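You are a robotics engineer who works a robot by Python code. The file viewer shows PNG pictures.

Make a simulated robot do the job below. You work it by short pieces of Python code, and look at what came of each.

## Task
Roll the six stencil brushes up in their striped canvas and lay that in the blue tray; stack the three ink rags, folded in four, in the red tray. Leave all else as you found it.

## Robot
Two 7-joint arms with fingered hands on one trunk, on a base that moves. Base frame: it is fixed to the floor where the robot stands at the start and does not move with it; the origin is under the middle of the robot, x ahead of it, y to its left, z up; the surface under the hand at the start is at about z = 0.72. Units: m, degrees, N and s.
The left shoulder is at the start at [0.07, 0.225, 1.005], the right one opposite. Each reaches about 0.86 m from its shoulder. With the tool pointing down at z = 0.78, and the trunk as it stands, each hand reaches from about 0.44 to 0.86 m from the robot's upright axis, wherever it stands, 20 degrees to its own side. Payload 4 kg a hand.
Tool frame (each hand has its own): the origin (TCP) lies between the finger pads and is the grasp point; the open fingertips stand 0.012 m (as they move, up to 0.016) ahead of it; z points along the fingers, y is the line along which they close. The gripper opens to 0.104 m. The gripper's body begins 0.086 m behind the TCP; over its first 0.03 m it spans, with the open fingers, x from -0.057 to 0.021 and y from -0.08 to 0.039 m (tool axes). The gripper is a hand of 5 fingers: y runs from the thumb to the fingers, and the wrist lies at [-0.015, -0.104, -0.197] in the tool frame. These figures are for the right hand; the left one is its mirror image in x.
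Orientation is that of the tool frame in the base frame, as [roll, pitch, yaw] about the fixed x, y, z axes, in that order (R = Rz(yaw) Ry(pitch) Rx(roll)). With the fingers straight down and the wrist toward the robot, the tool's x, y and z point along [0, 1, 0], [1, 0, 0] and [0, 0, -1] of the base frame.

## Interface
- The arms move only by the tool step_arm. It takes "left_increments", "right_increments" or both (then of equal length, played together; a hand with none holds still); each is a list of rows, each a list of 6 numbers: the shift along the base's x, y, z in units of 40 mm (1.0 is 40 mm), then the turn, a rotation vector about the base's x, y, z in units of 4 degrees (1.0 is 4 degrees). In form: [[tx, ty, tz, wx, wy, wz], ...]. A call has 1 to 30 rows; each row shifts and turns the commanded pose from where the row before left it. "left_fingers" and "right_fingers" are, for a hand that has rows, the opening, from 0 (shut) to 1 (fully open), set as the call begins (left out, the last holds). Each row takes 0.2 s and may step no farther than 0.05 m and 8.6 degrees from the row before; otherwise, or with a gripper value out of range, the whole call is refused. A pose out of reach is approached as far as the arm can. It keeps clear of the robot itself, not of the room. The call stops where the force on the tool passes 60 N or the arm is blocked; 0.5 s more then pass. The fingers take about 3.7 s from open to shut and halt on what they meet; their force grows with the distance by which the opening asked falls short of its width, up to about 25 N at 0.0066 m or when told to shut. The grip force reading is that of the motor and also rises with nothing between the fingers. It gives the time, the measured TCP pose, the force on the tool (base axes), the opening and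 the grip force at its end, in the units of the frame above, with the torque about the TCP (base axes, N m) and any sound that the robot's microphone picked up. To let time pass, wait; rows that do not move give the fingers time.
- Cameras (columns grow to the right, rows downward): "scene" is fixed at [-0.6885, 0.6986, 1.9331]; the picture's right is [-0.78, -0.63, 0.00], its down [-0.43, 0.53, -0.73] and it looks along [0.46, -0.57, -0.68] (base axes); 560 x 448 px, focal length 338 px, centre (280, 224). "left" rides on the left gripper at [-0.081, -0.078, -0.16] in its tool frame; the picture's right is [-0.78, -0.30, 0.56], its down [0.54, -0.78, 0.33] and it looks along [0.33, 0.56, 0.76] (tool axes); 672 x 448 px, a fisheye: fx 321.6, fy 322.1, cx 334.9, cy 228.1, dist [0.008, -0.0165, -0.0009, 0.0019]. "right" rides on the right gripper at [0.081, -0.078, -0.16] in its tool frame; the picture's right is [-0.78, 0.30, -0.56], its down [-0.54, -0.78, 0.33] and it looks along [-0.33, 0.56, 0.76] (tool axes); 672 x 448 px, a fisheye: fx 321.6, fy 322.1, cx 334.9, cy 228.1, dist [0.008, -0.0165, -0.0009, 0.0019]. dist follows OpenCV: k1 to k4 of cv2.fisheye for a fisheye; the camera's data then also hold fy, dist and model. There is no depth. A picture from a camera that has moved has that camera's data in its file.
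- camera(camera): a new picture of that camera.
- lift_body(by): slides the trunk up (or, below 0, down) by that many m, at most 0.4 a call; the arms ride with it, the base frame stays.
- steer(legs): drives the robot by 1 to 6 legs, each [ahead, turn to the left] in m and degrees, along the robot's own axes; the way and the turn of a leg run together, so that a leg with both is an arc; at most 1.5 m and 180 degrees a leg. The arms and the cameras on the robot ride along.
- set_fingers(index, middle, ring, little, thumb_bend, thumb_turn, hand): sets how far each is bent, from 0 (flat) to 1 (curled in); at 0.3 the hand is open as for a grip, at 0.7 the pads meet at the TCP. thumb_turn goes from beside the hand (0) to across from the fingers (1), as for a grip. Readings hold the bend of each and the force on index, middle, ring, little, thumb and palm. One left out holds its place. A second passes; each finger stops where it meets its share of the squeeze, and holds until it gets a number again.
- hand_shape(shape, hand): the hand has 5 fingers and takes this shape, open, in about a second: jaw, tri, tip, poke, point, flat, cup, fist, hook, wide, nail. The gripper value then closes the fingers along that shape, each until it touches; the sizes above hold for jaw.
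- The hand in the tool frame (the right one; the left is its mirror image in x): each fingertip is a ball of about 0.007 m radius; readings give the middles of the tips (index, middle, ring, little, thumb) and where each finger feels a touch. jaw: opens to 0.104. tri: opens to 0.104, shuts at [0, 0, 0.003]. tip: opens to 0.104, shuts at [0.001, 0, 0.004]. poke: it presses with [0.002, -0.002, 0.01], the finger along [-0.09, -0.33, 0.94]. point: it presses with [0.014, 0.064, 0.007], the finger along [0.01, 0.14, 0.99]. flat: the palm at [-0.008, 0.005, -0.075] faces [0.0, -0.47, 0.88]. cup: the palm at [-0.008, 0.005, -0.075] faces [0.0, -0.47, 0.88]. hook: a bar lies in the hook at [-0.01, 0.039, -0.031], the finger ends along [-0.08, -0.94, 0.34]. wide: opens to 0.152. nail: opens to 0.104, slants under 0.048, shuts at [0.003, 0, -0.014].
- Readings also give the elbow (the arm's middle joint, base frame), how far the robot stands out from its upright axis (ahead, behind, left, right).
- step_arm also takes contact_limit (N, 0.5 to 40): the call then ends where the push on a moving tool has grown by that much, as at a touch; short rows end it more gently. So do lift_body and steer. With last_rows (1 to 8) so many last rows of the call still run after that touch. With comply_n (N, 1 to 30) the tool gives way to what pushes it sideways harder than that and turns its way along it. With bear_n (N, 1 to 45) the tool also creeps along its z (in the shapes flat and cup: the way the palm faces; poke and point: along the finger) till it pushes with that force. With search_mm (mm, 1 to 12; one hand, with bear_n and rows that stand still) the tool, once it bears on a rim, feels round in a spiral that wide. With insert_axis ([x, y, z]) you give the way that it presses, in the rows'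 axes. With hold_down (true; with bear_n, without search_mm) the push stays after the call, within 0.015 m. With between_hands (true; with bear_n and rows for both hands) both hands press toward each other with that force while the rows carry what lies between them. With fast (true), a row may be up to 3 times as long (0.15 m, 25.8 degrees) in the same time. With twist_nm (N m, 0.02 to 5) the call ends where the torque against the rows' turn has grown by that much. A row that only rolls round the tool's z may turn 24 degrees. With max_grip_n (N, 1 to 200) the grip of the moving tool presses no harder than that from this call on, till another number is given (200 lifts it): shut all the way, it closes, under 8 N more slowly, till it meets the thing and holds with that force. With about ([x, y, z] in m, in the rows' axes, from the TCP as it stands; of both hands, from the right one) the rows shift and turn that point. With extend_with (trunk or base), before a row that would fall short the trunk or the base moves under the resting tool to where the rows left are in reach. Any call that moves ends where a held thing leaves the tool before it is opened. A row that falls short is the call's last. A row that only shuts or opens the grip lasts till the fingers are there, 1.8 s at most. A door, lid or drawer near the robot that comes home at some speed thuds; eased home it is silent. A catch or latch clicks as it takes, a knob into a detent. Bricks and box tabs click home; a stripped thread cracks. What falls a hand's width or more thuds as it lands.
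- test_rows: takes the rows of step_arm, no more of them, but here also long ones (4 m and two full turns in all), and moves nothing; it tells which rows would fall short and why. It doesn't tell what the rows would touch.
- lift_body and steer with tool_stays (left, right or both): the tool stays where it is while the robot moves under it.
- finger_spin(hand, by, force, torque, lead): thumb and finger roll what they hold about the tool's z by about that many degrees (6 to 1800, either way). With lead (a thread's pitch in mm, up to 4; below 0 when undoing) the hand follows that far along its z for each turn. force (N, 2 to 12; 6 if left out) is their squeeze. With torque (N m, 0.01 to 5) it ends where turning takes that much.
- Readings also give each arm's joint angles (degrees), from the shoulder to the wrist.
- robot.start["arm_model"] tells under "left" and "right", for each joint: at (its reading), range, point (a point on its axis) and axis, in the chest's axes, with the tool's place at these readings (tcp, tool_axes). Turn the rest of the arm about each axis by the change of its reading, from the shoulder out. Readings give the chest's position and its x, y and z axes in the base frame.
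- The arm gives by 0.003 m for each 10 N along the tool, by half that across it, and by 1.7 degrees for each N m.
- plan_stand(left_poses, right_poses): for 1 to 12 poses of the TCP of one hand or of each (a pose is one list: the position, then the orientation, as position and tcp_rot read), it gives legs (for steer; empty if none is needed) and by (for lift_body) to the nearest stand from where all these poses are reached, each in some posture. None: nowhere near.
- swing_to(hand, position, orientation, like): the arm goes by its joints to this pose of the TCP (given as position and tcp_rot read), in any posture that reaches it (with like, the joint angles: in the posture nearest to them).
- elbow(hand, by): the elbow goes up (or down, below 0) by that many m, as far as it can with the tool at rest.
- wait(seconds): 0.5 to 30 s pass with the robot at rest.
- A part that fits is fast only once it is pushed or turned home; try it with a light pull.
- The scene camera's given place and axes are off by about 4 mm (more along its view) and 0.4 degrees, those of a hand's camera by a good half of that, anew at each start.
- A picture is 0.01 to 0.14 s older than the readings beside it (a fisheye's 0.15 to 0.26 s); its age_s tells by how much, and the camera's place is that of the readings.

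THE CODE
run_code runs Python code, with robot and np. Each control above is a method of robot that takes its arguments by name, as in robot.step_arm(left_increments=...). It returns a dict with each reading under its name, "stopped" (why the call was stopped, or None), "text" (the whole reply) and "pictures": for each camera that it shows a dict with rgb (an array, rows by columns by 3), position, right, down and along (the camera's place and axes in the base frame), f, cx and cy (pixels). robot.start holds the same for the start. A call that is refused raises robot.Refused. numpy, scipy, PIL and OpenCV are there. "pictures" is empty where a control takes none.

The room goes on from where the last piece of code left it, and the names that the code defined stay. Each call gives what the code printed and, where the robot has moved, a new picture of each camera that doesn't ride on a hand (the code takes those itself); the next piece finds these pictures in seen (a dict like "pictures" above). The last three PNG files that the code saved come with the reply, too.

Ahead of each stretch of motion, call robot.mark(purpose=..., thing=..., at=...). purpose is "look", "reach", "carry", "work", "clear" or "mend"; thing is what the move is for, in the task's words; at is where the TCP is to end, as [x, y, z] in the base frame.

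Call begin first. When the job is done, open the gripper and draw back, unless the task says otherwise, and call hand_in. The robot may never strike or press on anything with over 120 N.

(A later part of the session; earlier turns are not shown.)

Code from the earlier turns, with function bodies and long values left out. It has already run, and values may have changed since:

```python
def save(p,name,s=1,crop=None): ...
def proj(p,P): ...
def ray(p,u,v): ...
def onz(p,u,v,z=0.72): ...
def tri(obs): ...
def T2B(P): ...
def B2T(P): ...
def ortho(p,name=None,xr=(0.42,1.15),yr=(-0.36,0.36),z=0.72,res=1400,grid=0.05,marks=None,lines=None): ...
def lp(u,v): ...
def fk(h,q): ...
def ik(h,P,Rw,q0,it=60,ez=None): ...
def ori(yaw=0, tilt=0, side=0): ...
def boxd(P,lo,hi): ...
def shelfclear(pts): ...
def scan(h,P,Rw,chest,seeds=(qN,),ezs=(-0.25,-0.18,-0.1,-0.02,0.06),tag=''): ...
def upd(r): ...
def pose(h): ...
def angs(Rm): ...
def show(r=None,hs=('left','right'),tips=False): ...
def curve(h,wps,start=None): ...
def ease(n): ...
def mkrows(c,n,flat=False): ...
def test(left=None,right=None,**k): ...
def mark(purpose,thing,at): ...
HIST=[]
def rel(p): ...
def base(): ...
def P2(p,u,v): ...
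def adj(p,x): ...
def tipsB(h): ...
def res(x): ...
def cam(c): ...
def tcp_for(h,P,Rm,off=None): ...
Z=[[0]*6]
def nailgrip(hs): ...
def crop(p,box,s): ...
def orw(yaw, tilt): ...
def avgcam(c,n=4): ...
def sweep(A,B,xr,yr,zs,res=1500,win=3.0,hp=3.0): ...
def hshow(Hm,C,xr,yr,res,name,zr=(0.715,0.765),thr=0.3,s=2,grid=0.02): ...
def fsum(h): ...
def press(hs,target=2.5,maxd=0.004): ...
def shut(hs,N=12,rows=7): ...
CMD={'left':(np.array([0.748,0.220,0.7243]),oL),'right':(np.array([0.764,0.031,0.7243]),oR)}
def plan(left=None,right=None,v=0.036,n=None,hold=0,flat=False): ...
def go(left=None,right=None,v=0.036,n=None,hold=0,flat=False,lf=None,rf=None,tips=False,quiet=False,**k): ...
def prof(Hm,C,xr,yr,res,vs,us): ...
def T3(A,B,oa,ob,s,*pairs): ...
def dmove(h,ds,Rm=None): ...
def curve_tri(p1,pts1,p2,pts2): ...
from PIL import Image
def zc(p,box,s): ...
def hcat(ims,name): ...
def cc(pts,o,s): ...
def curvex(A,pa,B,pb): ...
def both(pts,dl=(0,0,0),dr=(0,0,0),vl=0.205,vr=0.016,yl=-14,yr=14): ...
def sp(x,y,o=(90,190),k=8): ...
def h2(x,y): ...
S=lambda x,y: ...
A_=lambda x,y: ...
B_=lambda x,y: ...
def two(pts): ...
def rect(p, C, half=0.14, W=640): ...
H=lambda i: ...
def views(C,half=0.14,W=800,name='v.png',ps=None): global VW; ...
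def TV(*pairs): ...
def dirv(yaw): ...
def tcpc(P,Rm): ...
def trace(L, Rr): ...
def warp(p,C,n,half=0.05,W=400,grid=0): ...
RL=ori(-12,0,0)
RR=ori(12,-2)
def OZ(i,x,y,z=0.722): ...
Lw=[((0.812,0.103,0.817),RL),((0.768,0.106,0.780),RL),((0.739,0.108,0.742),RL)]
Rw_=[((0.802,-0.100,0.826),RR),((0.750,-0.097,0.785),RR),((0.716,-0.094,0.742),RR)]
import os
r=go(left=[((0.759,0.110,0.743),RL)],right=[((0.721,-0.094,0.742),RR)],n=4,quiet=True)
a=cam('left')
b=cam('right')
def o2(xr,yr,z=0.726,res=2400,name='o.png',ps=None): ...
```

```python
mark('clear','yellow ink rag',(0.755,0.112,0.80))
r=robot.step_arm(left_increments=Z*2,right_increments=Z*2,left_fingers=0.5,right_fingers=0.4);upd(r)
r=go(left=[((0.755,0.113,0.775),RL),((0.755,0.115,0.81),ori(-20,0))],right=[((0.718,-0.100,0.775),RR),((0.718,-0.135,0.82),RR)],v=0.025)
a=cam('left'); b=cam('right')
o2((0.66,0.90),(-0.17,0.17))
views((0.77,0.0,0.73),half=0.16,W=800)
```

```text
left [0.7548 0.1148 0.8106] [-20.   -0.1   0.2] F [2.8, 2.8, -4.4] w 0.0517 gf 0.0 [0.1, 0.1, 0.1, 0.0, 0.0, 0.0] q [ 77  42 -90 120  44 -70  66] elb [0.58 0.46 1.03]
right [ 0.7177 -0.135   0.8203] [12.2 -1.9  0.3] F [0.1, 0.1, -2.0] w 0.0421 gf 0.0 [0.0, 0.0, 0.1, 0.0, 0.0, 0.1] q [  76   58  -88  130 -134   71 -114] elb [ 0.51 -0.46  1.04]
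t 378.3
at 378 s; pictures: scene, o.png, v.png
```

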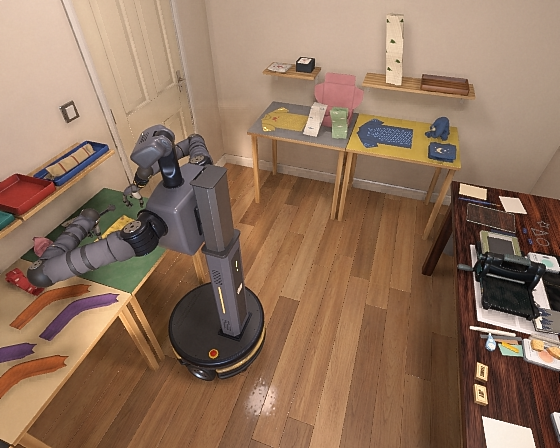

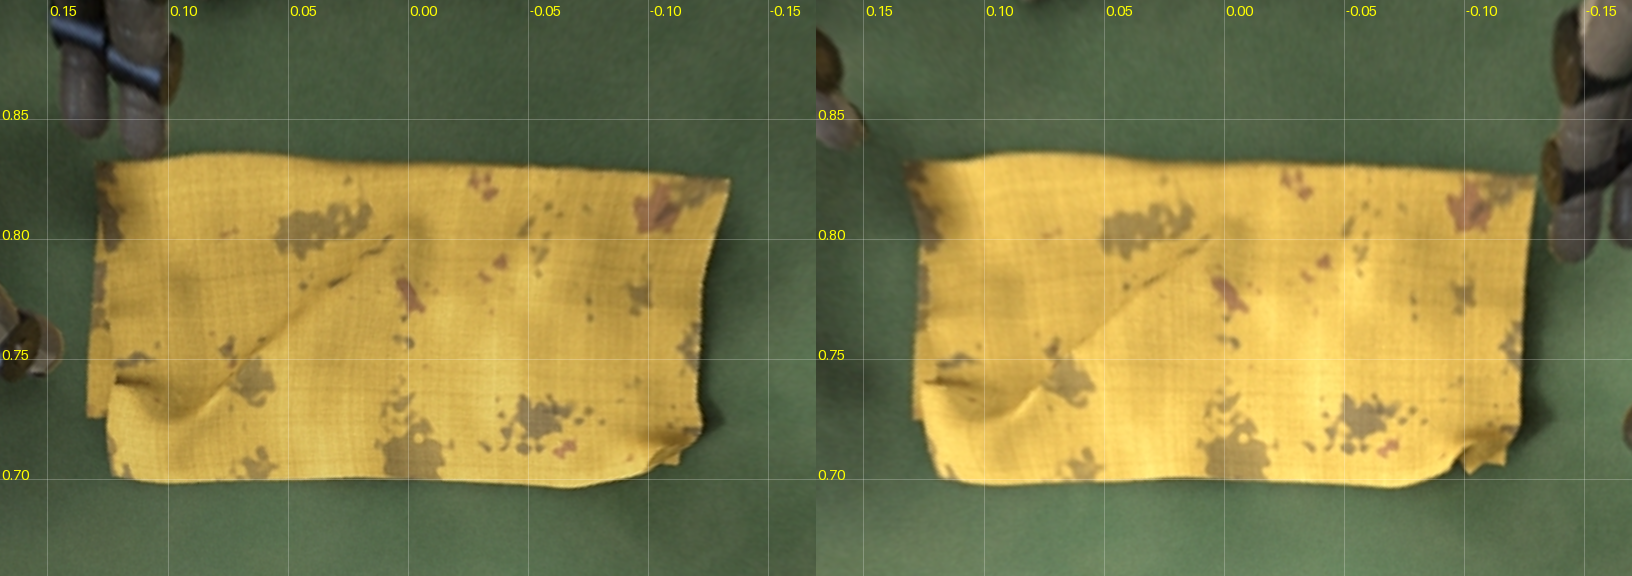

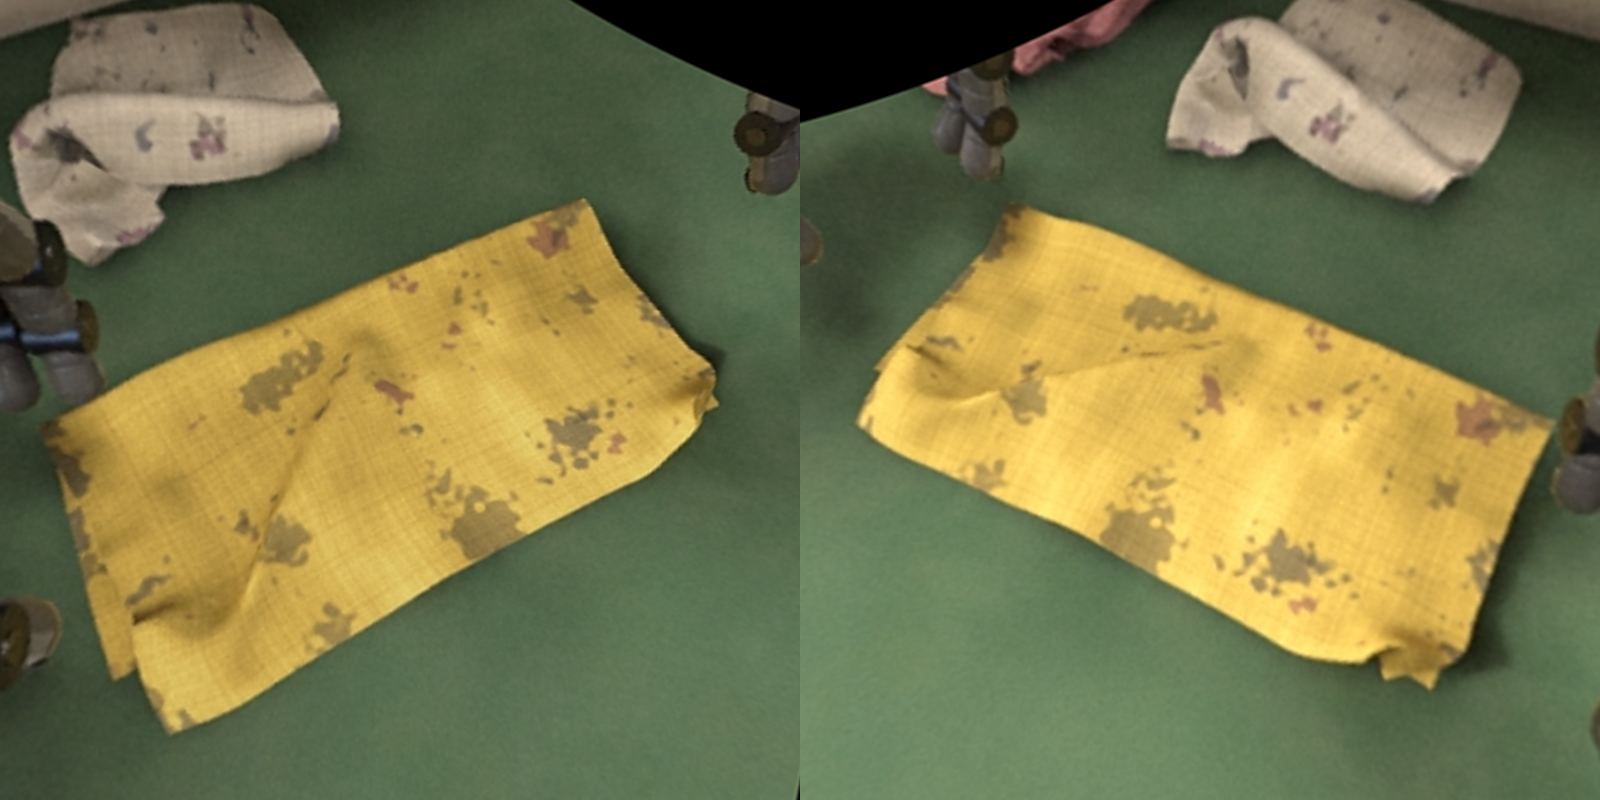

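```python
Rm=ori(-90,-1.5)
Pm=np.array([0.768,0.005,0.7275])
Lw=[((0.764,0.045,0.795),ori(-68,-1)),((0.768,0.007,0.765),Rm),(Pm,Rm)]
r=test(left=Lw,v=0.03)
if 'every row is in reach' in r['text']:
    mark('reach','yellow ink rag, middle of the strip',Pm)
    r=go(left=Lw,v=0.03,lf=0.42,hold=1,tips=True)
    a=cam('left'); b=cam('right')
    views((0.77,0.0,0.73),half=0.15,W=800)
```

```text
15 rows: every row is in reach
left [0.7683 0.0032 0.7327] [-90.3  -0.5   0.1] F [1.7, 1.1, 11.0] w 0.0432 gf 0.1 [0.0, 0.0, 0.1, 0.0, 0.0, 0.0] q [ 72  23 -91  83  96 -49 -38] elb [0.63 0.37 0.99]
   tips [[-0.0081, 0.0274, 0.004], [0.0091, 0.0278, 0.0047], [0.0245, -0.0064, -0.0551], [0.036, -0.0078, -0.0597], [-0.0003, -0.0304, 0.0029]] [0.54, 0.54, 0.95, 0.96, 0.53, 1.0]
t 381.9
at 382 s; pictures: scene, v.png
```

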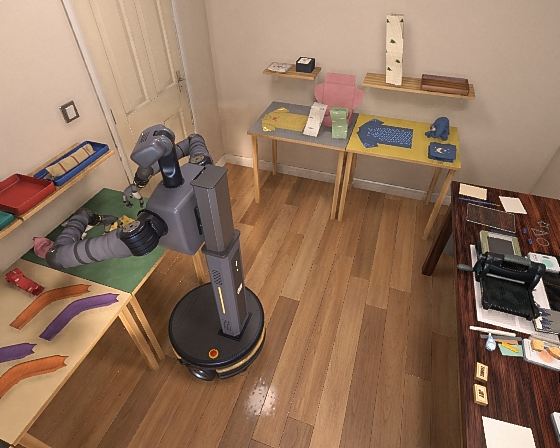

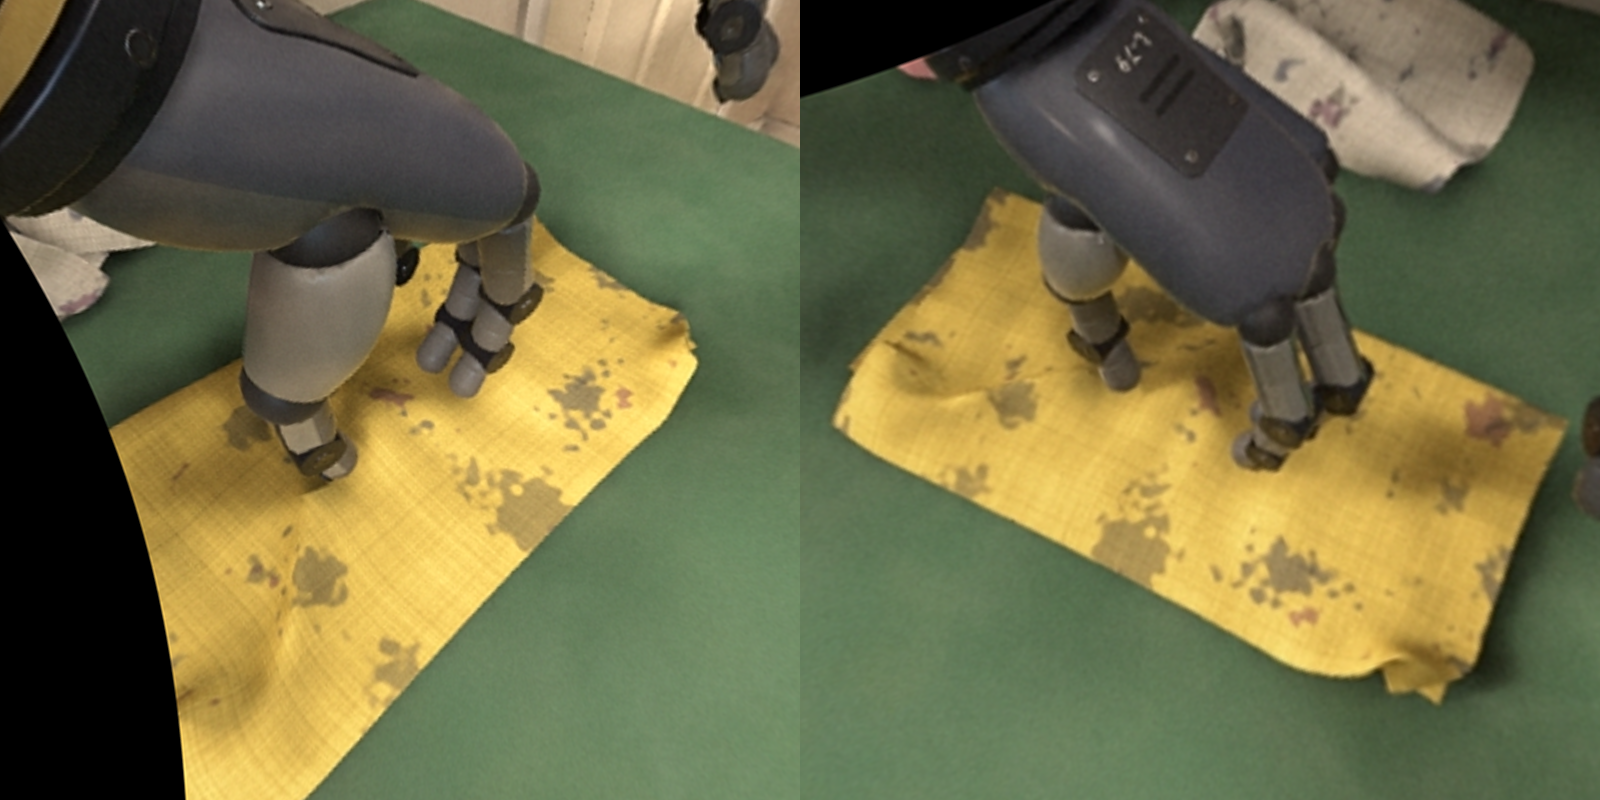

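```python
mark('work','yellow ink rag, pinch the middle',Pm)
shut(['left'],12,8)
a=cam('left'); b=cam('right')
views((0.77,0.0,0.73),half=0.15,W=800)
```

```text
left [0.7686 0.0022 0.733 ] [-90.3  -0.8   0.1] F [0.0, -2.1, 10.0] w 0.0 gf 6.0 [0.0, 0.0, 0.1, 0.0, 0.0, 0.0] q [ 72  22 -92  83  96 -49 -37] elb [0.63 0.37 0.99]
   tips [[-0.0087, 0.0042, 0.0043], [0.0081, 0.0044, 0.0045], [0.0245, -0.0064, -0.0551], [0.036, -0.0078, -0.0597], [0.0016, -0.0135, 0.0044]] [0.7, 0.71, 0.95, 0.96, 0.69, 1.0]
t 384.0
at 384 s; pictures: scene, v.png
```

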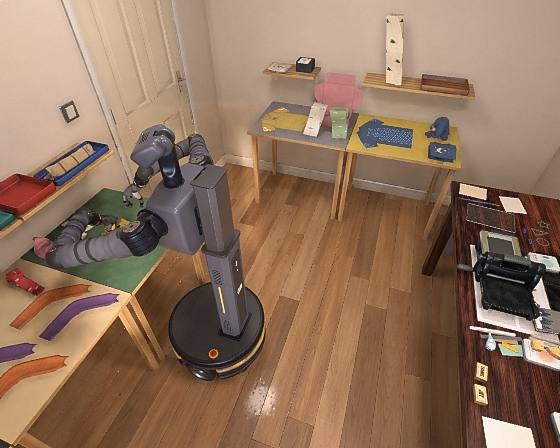

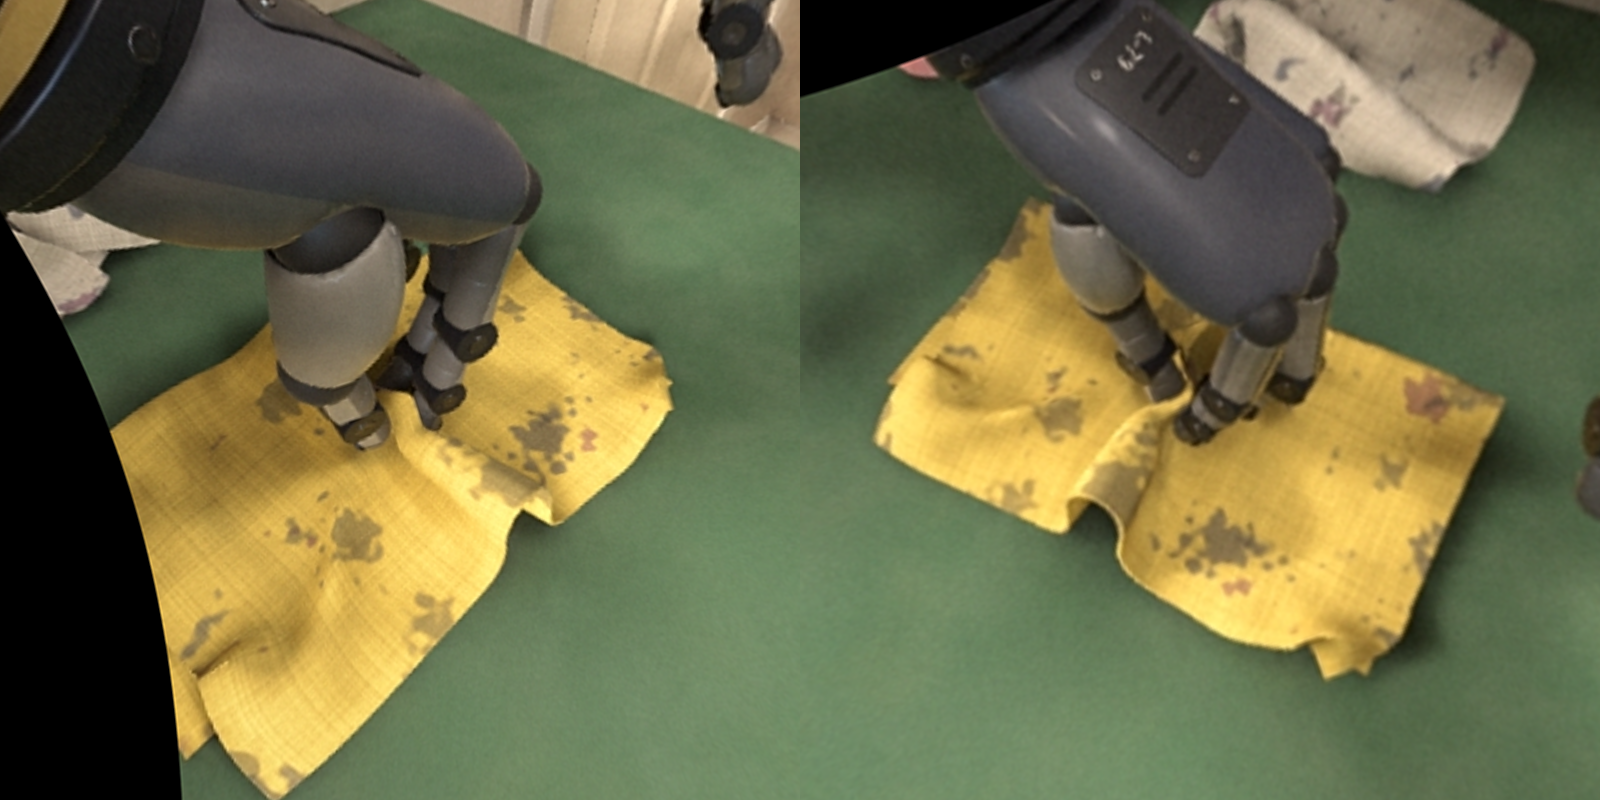

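```python
CMD.pop('left',None)
mark('work','yellow ink rag, second fold',(0.768,0.01,0.885))
r=go(left=[((0.768,0.003,0.78),ori(-90,0)),((0.768,0.01,0.885),ori(-88,0))],v=0.022,tips=True)
a=cam('left'); b=cam('right')
views((0.77,0.01,0.81),half=0.12,W=800)
```

```text
left [0.768  0.0127 0.8791] [-88.1  -0.5   0. ] F [1.5, -0.8, -3.9] w 0.0 gf 11.9 [0.1, 0.0, 0.0, 0.0, 0.0, 0.0] q [ 87  27 -86  92 103 -59 -27] elb [0.63 0.39 1.07]
   tips [[-0.0094, 0.0049, 0.0036], [0.0085, 0.0065, 0.003], [0.0253, -0.0036, -0.0662], [0.037, -0.0044, -0.071], [0.0015, -0.0101, 0.0042]] [0.7, 0.7, 1.0, 1.0, 0.7, 1.0]
t 386.6
at 388 s; pictures: scene, v.png
```

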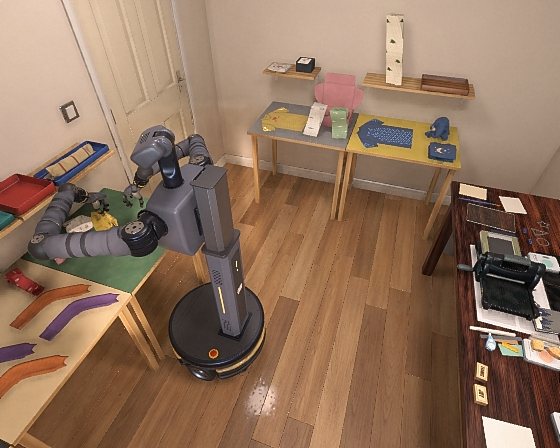

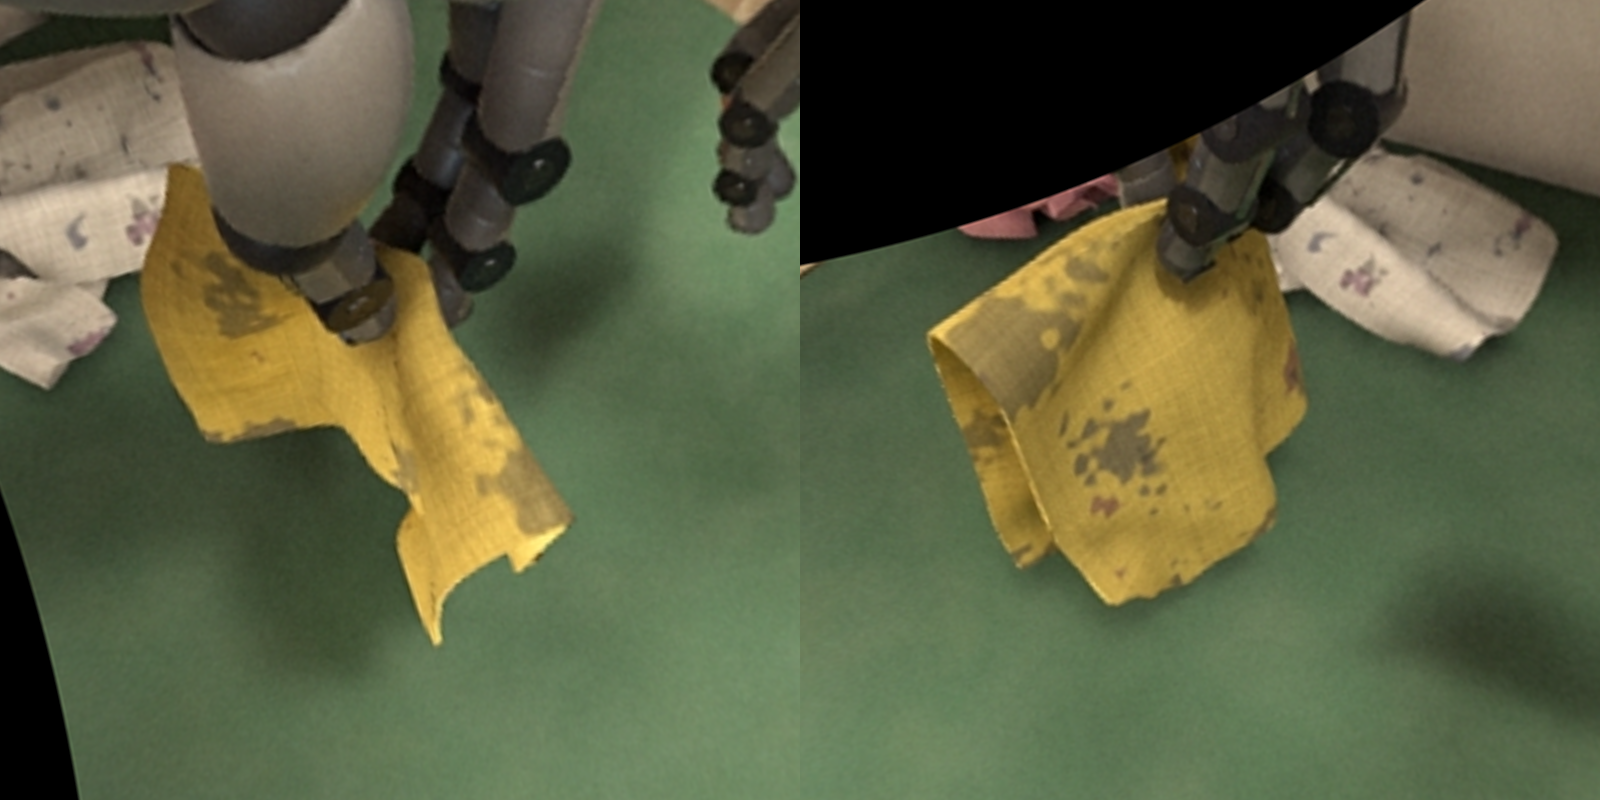

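```python
mark('carry','yellow ink rag to the red tray',(0.82,0.175,1.20))
r=robot.lift_body(by=0.26);show(r);CMD.clear();base()
Lw=[((0.785,0.11,1.18),ori(-45,0)),((0.82,0.175,1.20),ori(0,0))]
r=test(left=Lw,v=0.03)
if 'every row is in reach' in r['text']:
    r=go(left=Lw,v=0.03)
    a=cam('left'); b=cam('right'); s=cam('scene')
    hcat([Image.fromarray(p['rgb']).resize((840,560),Image.LANCZOS) for p in (a,b)],'ab.png')
    o2((0.82,1.14),(0.02,0.34),z=1.08,res=2400,ps=(a,s))
```

```text
left [0.7681 0.0124 1.1379] [-88.1  -0.5  -0.1] F [1.9, -2.1, -1.3] w 0.0 gf 12.4 [0.0, 0.0, 0.1, 0.0, 0.0, 0.1] q [ 87  27 -87  92 103 -58 -27] elb [0.63 0.39 1.33]
right [ 0.7186 -0.1348  1.0789] [12.2 -2.   0.3] F [1.1, -1.5, -1.4] w 0.0421 gf 0.0 [0.1, 0.0, 0.0, 0.0, 0.0, 0.0] q [  77   58  -89  130 -133   70 -113] elb [ 0.51 -0.46  1.3 ]
t 392.0
base [0.256 0.032] -0.3 chest [0.258 0.035 1.343]
17 rows: every row is in reach
left [0.8193 0.176  1.2009] [ 0.3 -0.  -0.2] F [1.5, 1.6, -5.4] w 0.0 gf 12.1 [0.0, 0.1, 0.0, 0.0, 0.0, 0.1] q [100  44 -93 111  64 -78  72] elb [0.58 0.47 1.39]
t 396.1
at 397 s; pictures: scene, ab.png, o.png
```

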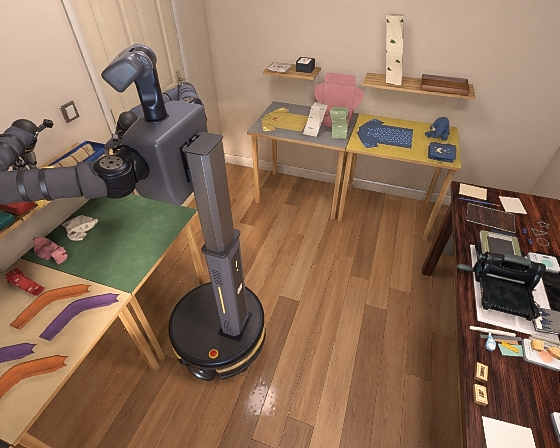

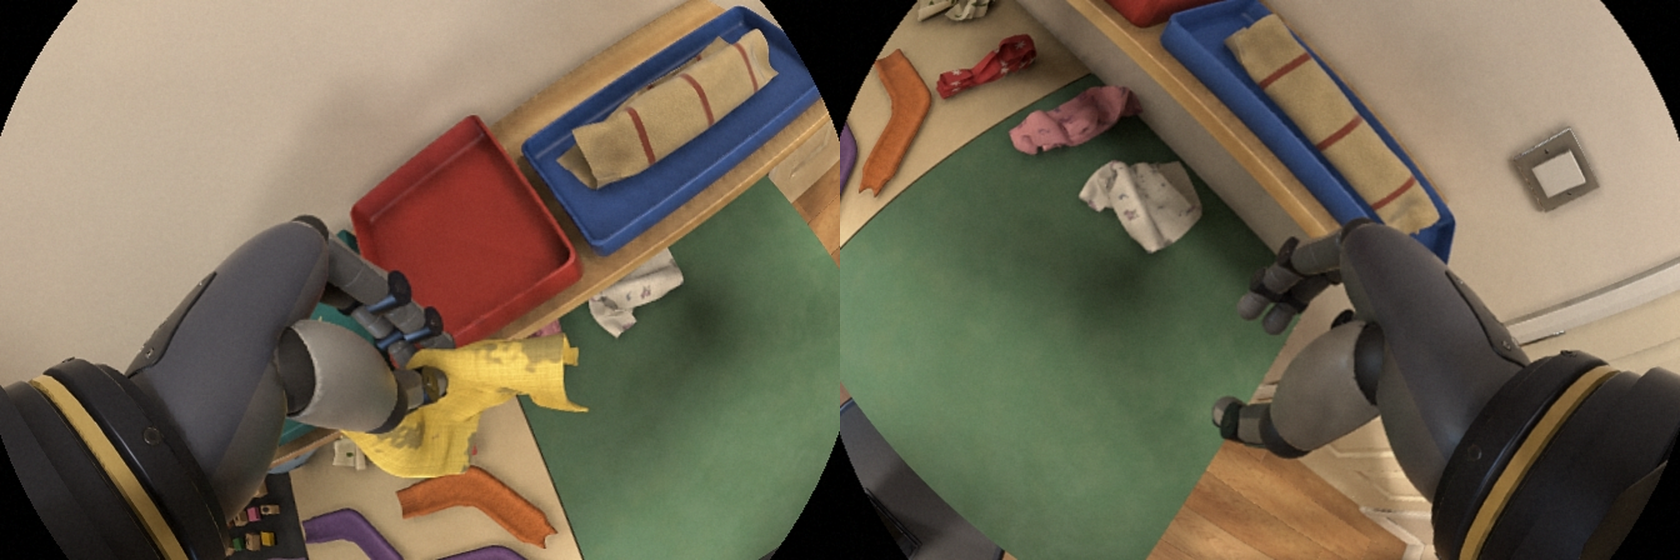

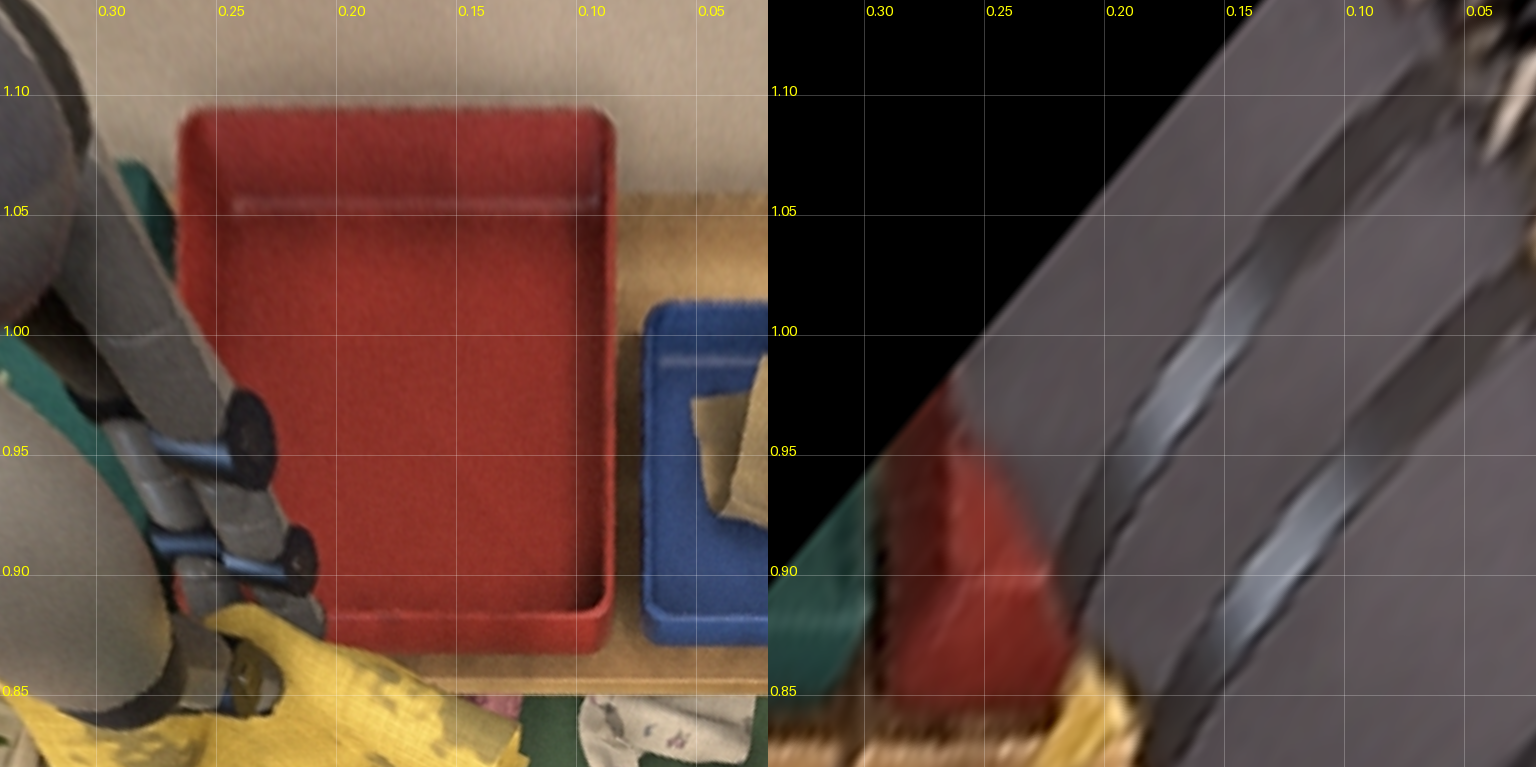

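```python
Lw=[((0.875,0.178,1.192),ori(0,0)),((0.935,0.178,1.160),ori(0,0)),((0.99,0.178,1.115),ori(0,-2)),((1.02,0.178,1.074),ori(0,-4))]
r=test(left=Lw,v=0.024)
if 'every row is in reach' in r['text']:
    mark('carry','yellow ink rag into the red tray',Lw[-1][0])
    r=go(left=Lw,v=0.024)
    a=cam('left'); s=cam('scene')
    save(a,'a.png',1.8)
    o2((0.85,1.12),(0.05,0.30),z=1.056,res=3000,ps=(a,))
```

```text
13 rows: every row is in reach
left [1.0196 0.1771 1.0741] [-0.2 -3.7  0. ] F [4.5, 3.2, -4.1] w 0.0 gf 12.5 [0.2, 0.0, 0.1, 0.1, 0.0, 0.1] q [ 85  16 -92  45  70 -55  36] elb [0.65 0.33 1.31]
t 399.7
at 400 s; pictures: scene, a.png, o.png
```

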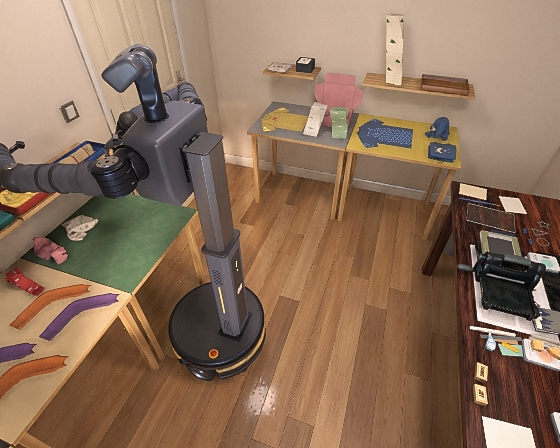

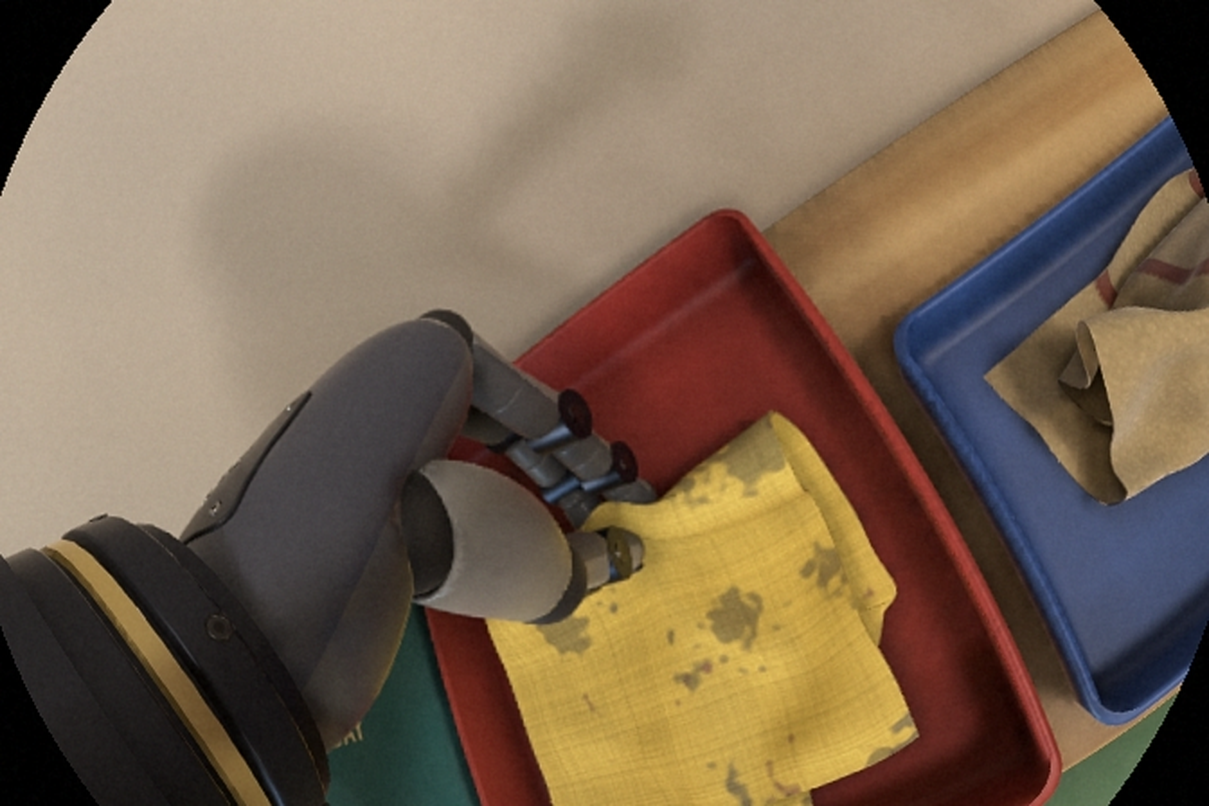

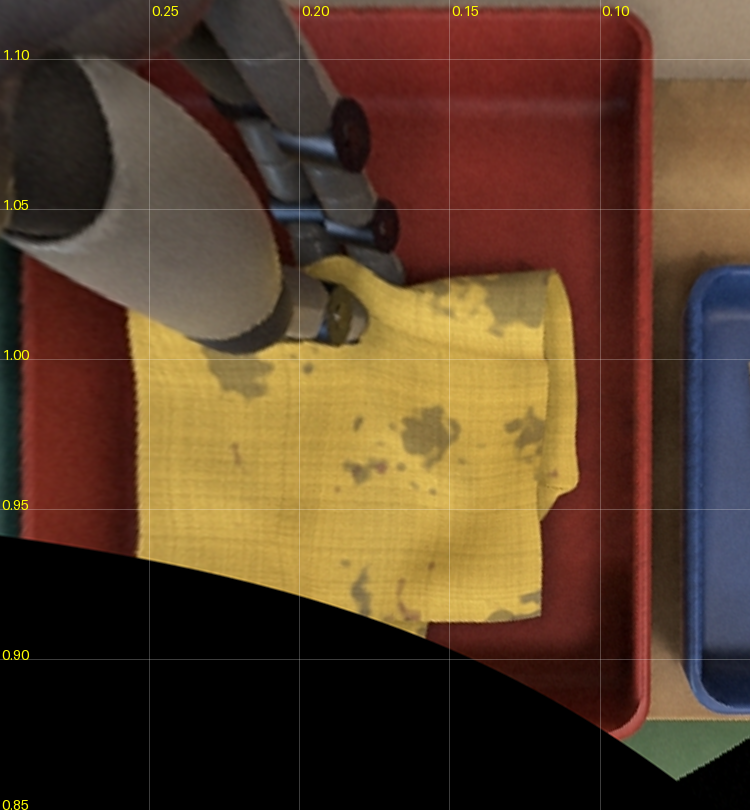

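```python
a=avgcam('left',6)
im=zc(a,(400,280,560,448),6);im.save('z.png')
save(HIST[-4][1] if False else a,'a.png',1)
# the hanging packet before it went in
pl=[p for c,p in HIST if c=='left']
zc(pl[-3],(260,240,500,400),5).save('z2.png')
```

```text
at 400 s; pictures: z.png, a.png, z2.png
```

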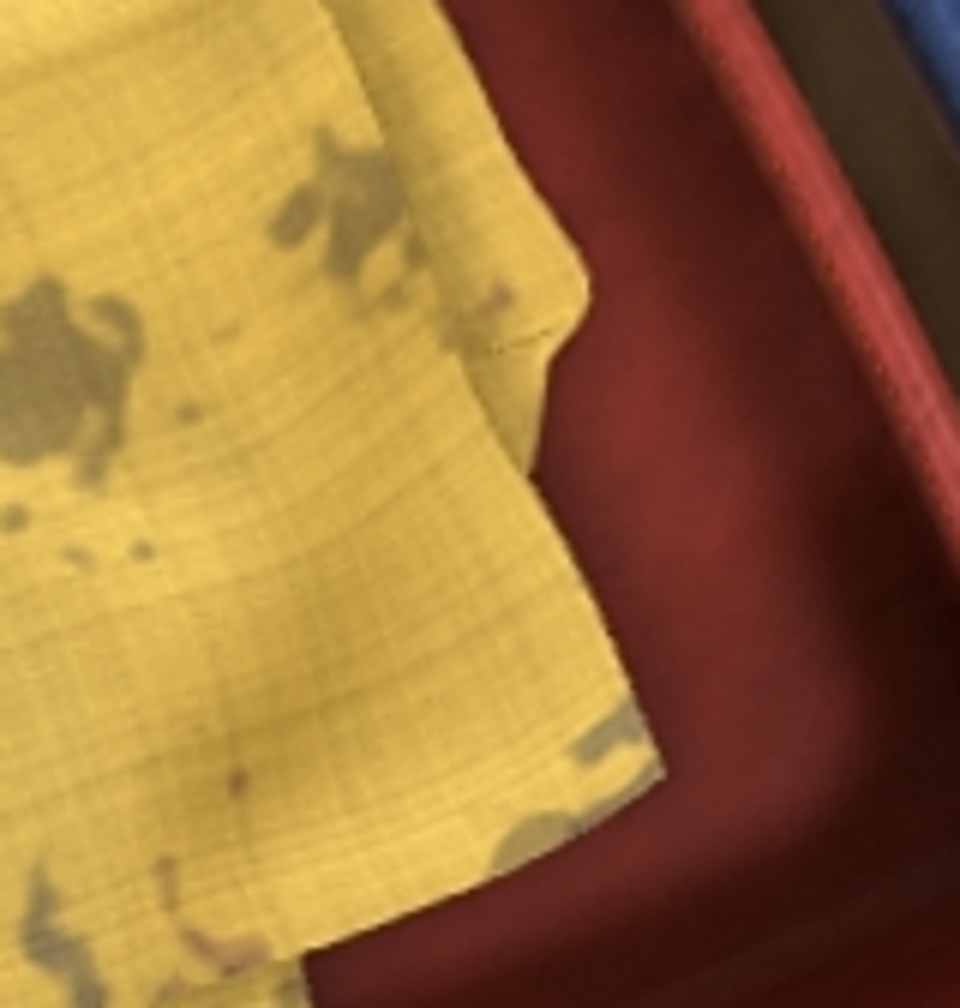

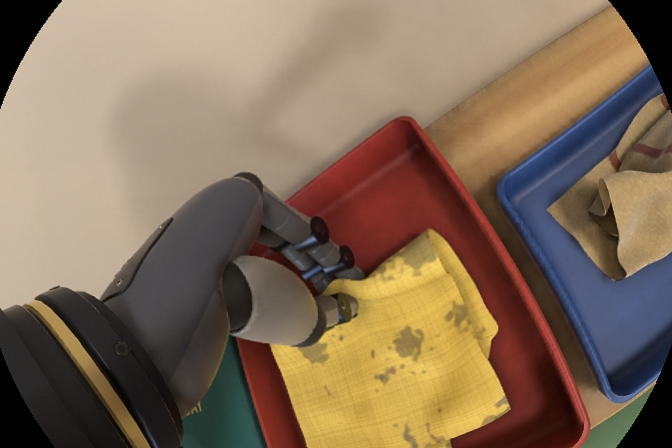

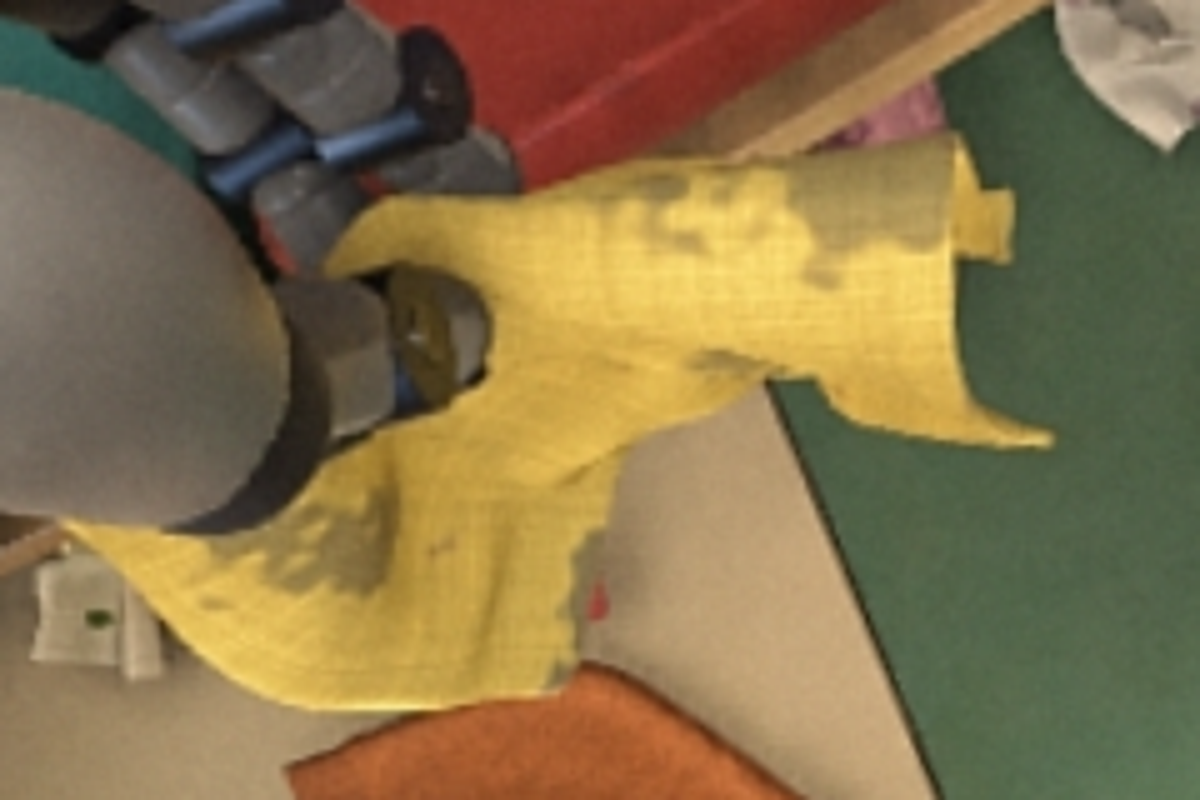

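```python
Lw=[((0.985,0.178,1.135),ori(0,-2)),((0.93,0.178,1.205),ori(0,0)),((0.865,0.178,1.205),ori(0,0)),((0.835,0.178,1.165),ori(0,0))]
mark('mend','yellow ink rag, undo the tucked corner',Lw[-1][0])
r=go(left=Lw,v=0.028)
a=cam('left')
zc(a,(240,200,520,420),4).save('z2.png')
s=cam('scene');save(s,'s.png',6,crop=(0,120,120,240))
```

```text
left [0.8355 0.1791 1.1649] [ 0.4 -0.4 -0. ] F [3.1, 4.4, -2.7] w 0.0 gf 12.1 [0.1, 0.1, 0.0, 0.0, 0.1, 0.0] q [ 98  42 -97 108  60 -73  72] elb [0.58 0.47 1.38]
t 402.6
at 404 s; pictures: scene, z2.png, s.png
```

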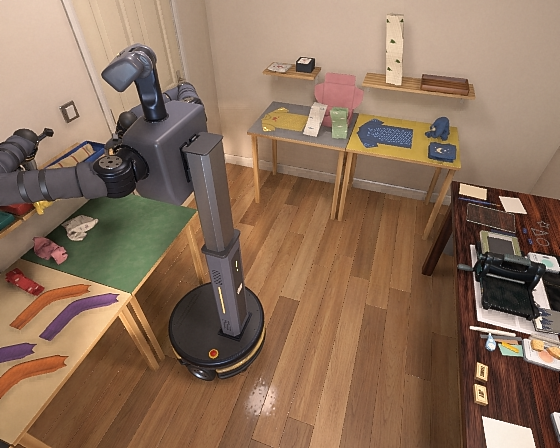

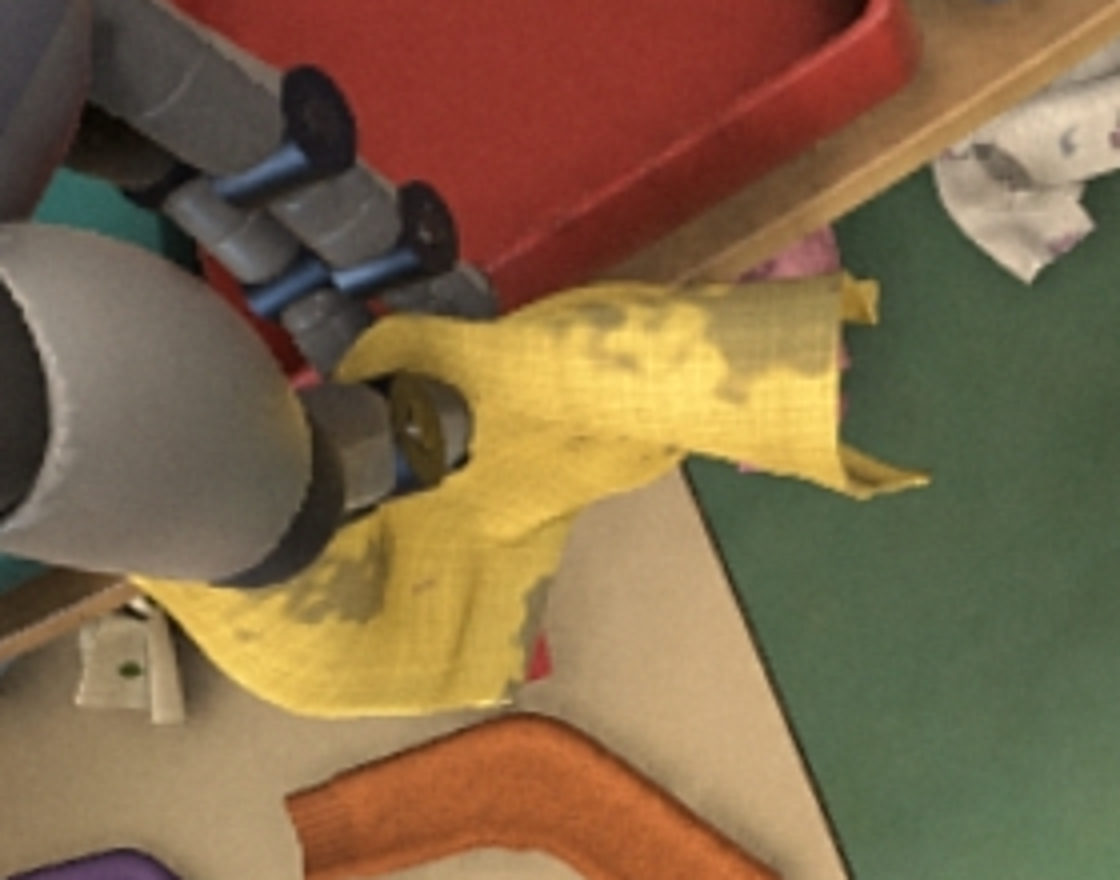

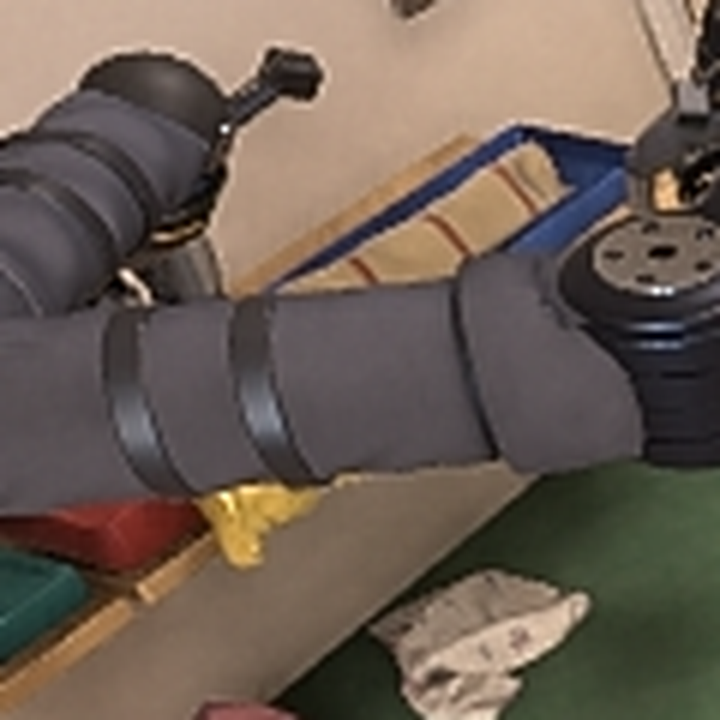

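```python
Lw=[((0.89,0.176,1.134),ori(0,0)),((0.95,0.176,1.118),ori(0,0)),((0.995,0.176,1.098),ori(0,-2)),((1.022,0.176,1.074),ori(0,-4))]
mark('carry','yellow ink rag into the red tray',Lw[-1][0])
r=go(left=Lw,v=0.022)
a=cam('left')
save(a,'a.png',1.8)
o2((0.85,1.12),(0.05,0.30),z=1.056,res=3000,ps=(a,))
```

```text
left [1.022  0.1761 1.0741] [-0.4 -3.9  0.3] F [3.9, 1.9, -2.8] w 0.0 gf 11.6 [0.0, 0.0, 0.1, 0.1, 0.0, 0.0] q [ 85  15 -94  43  72 -55  35] elb [0.65 0.32 1.32]
t 407.1
at 407 s; pictures: scene, a.png, o.png
```

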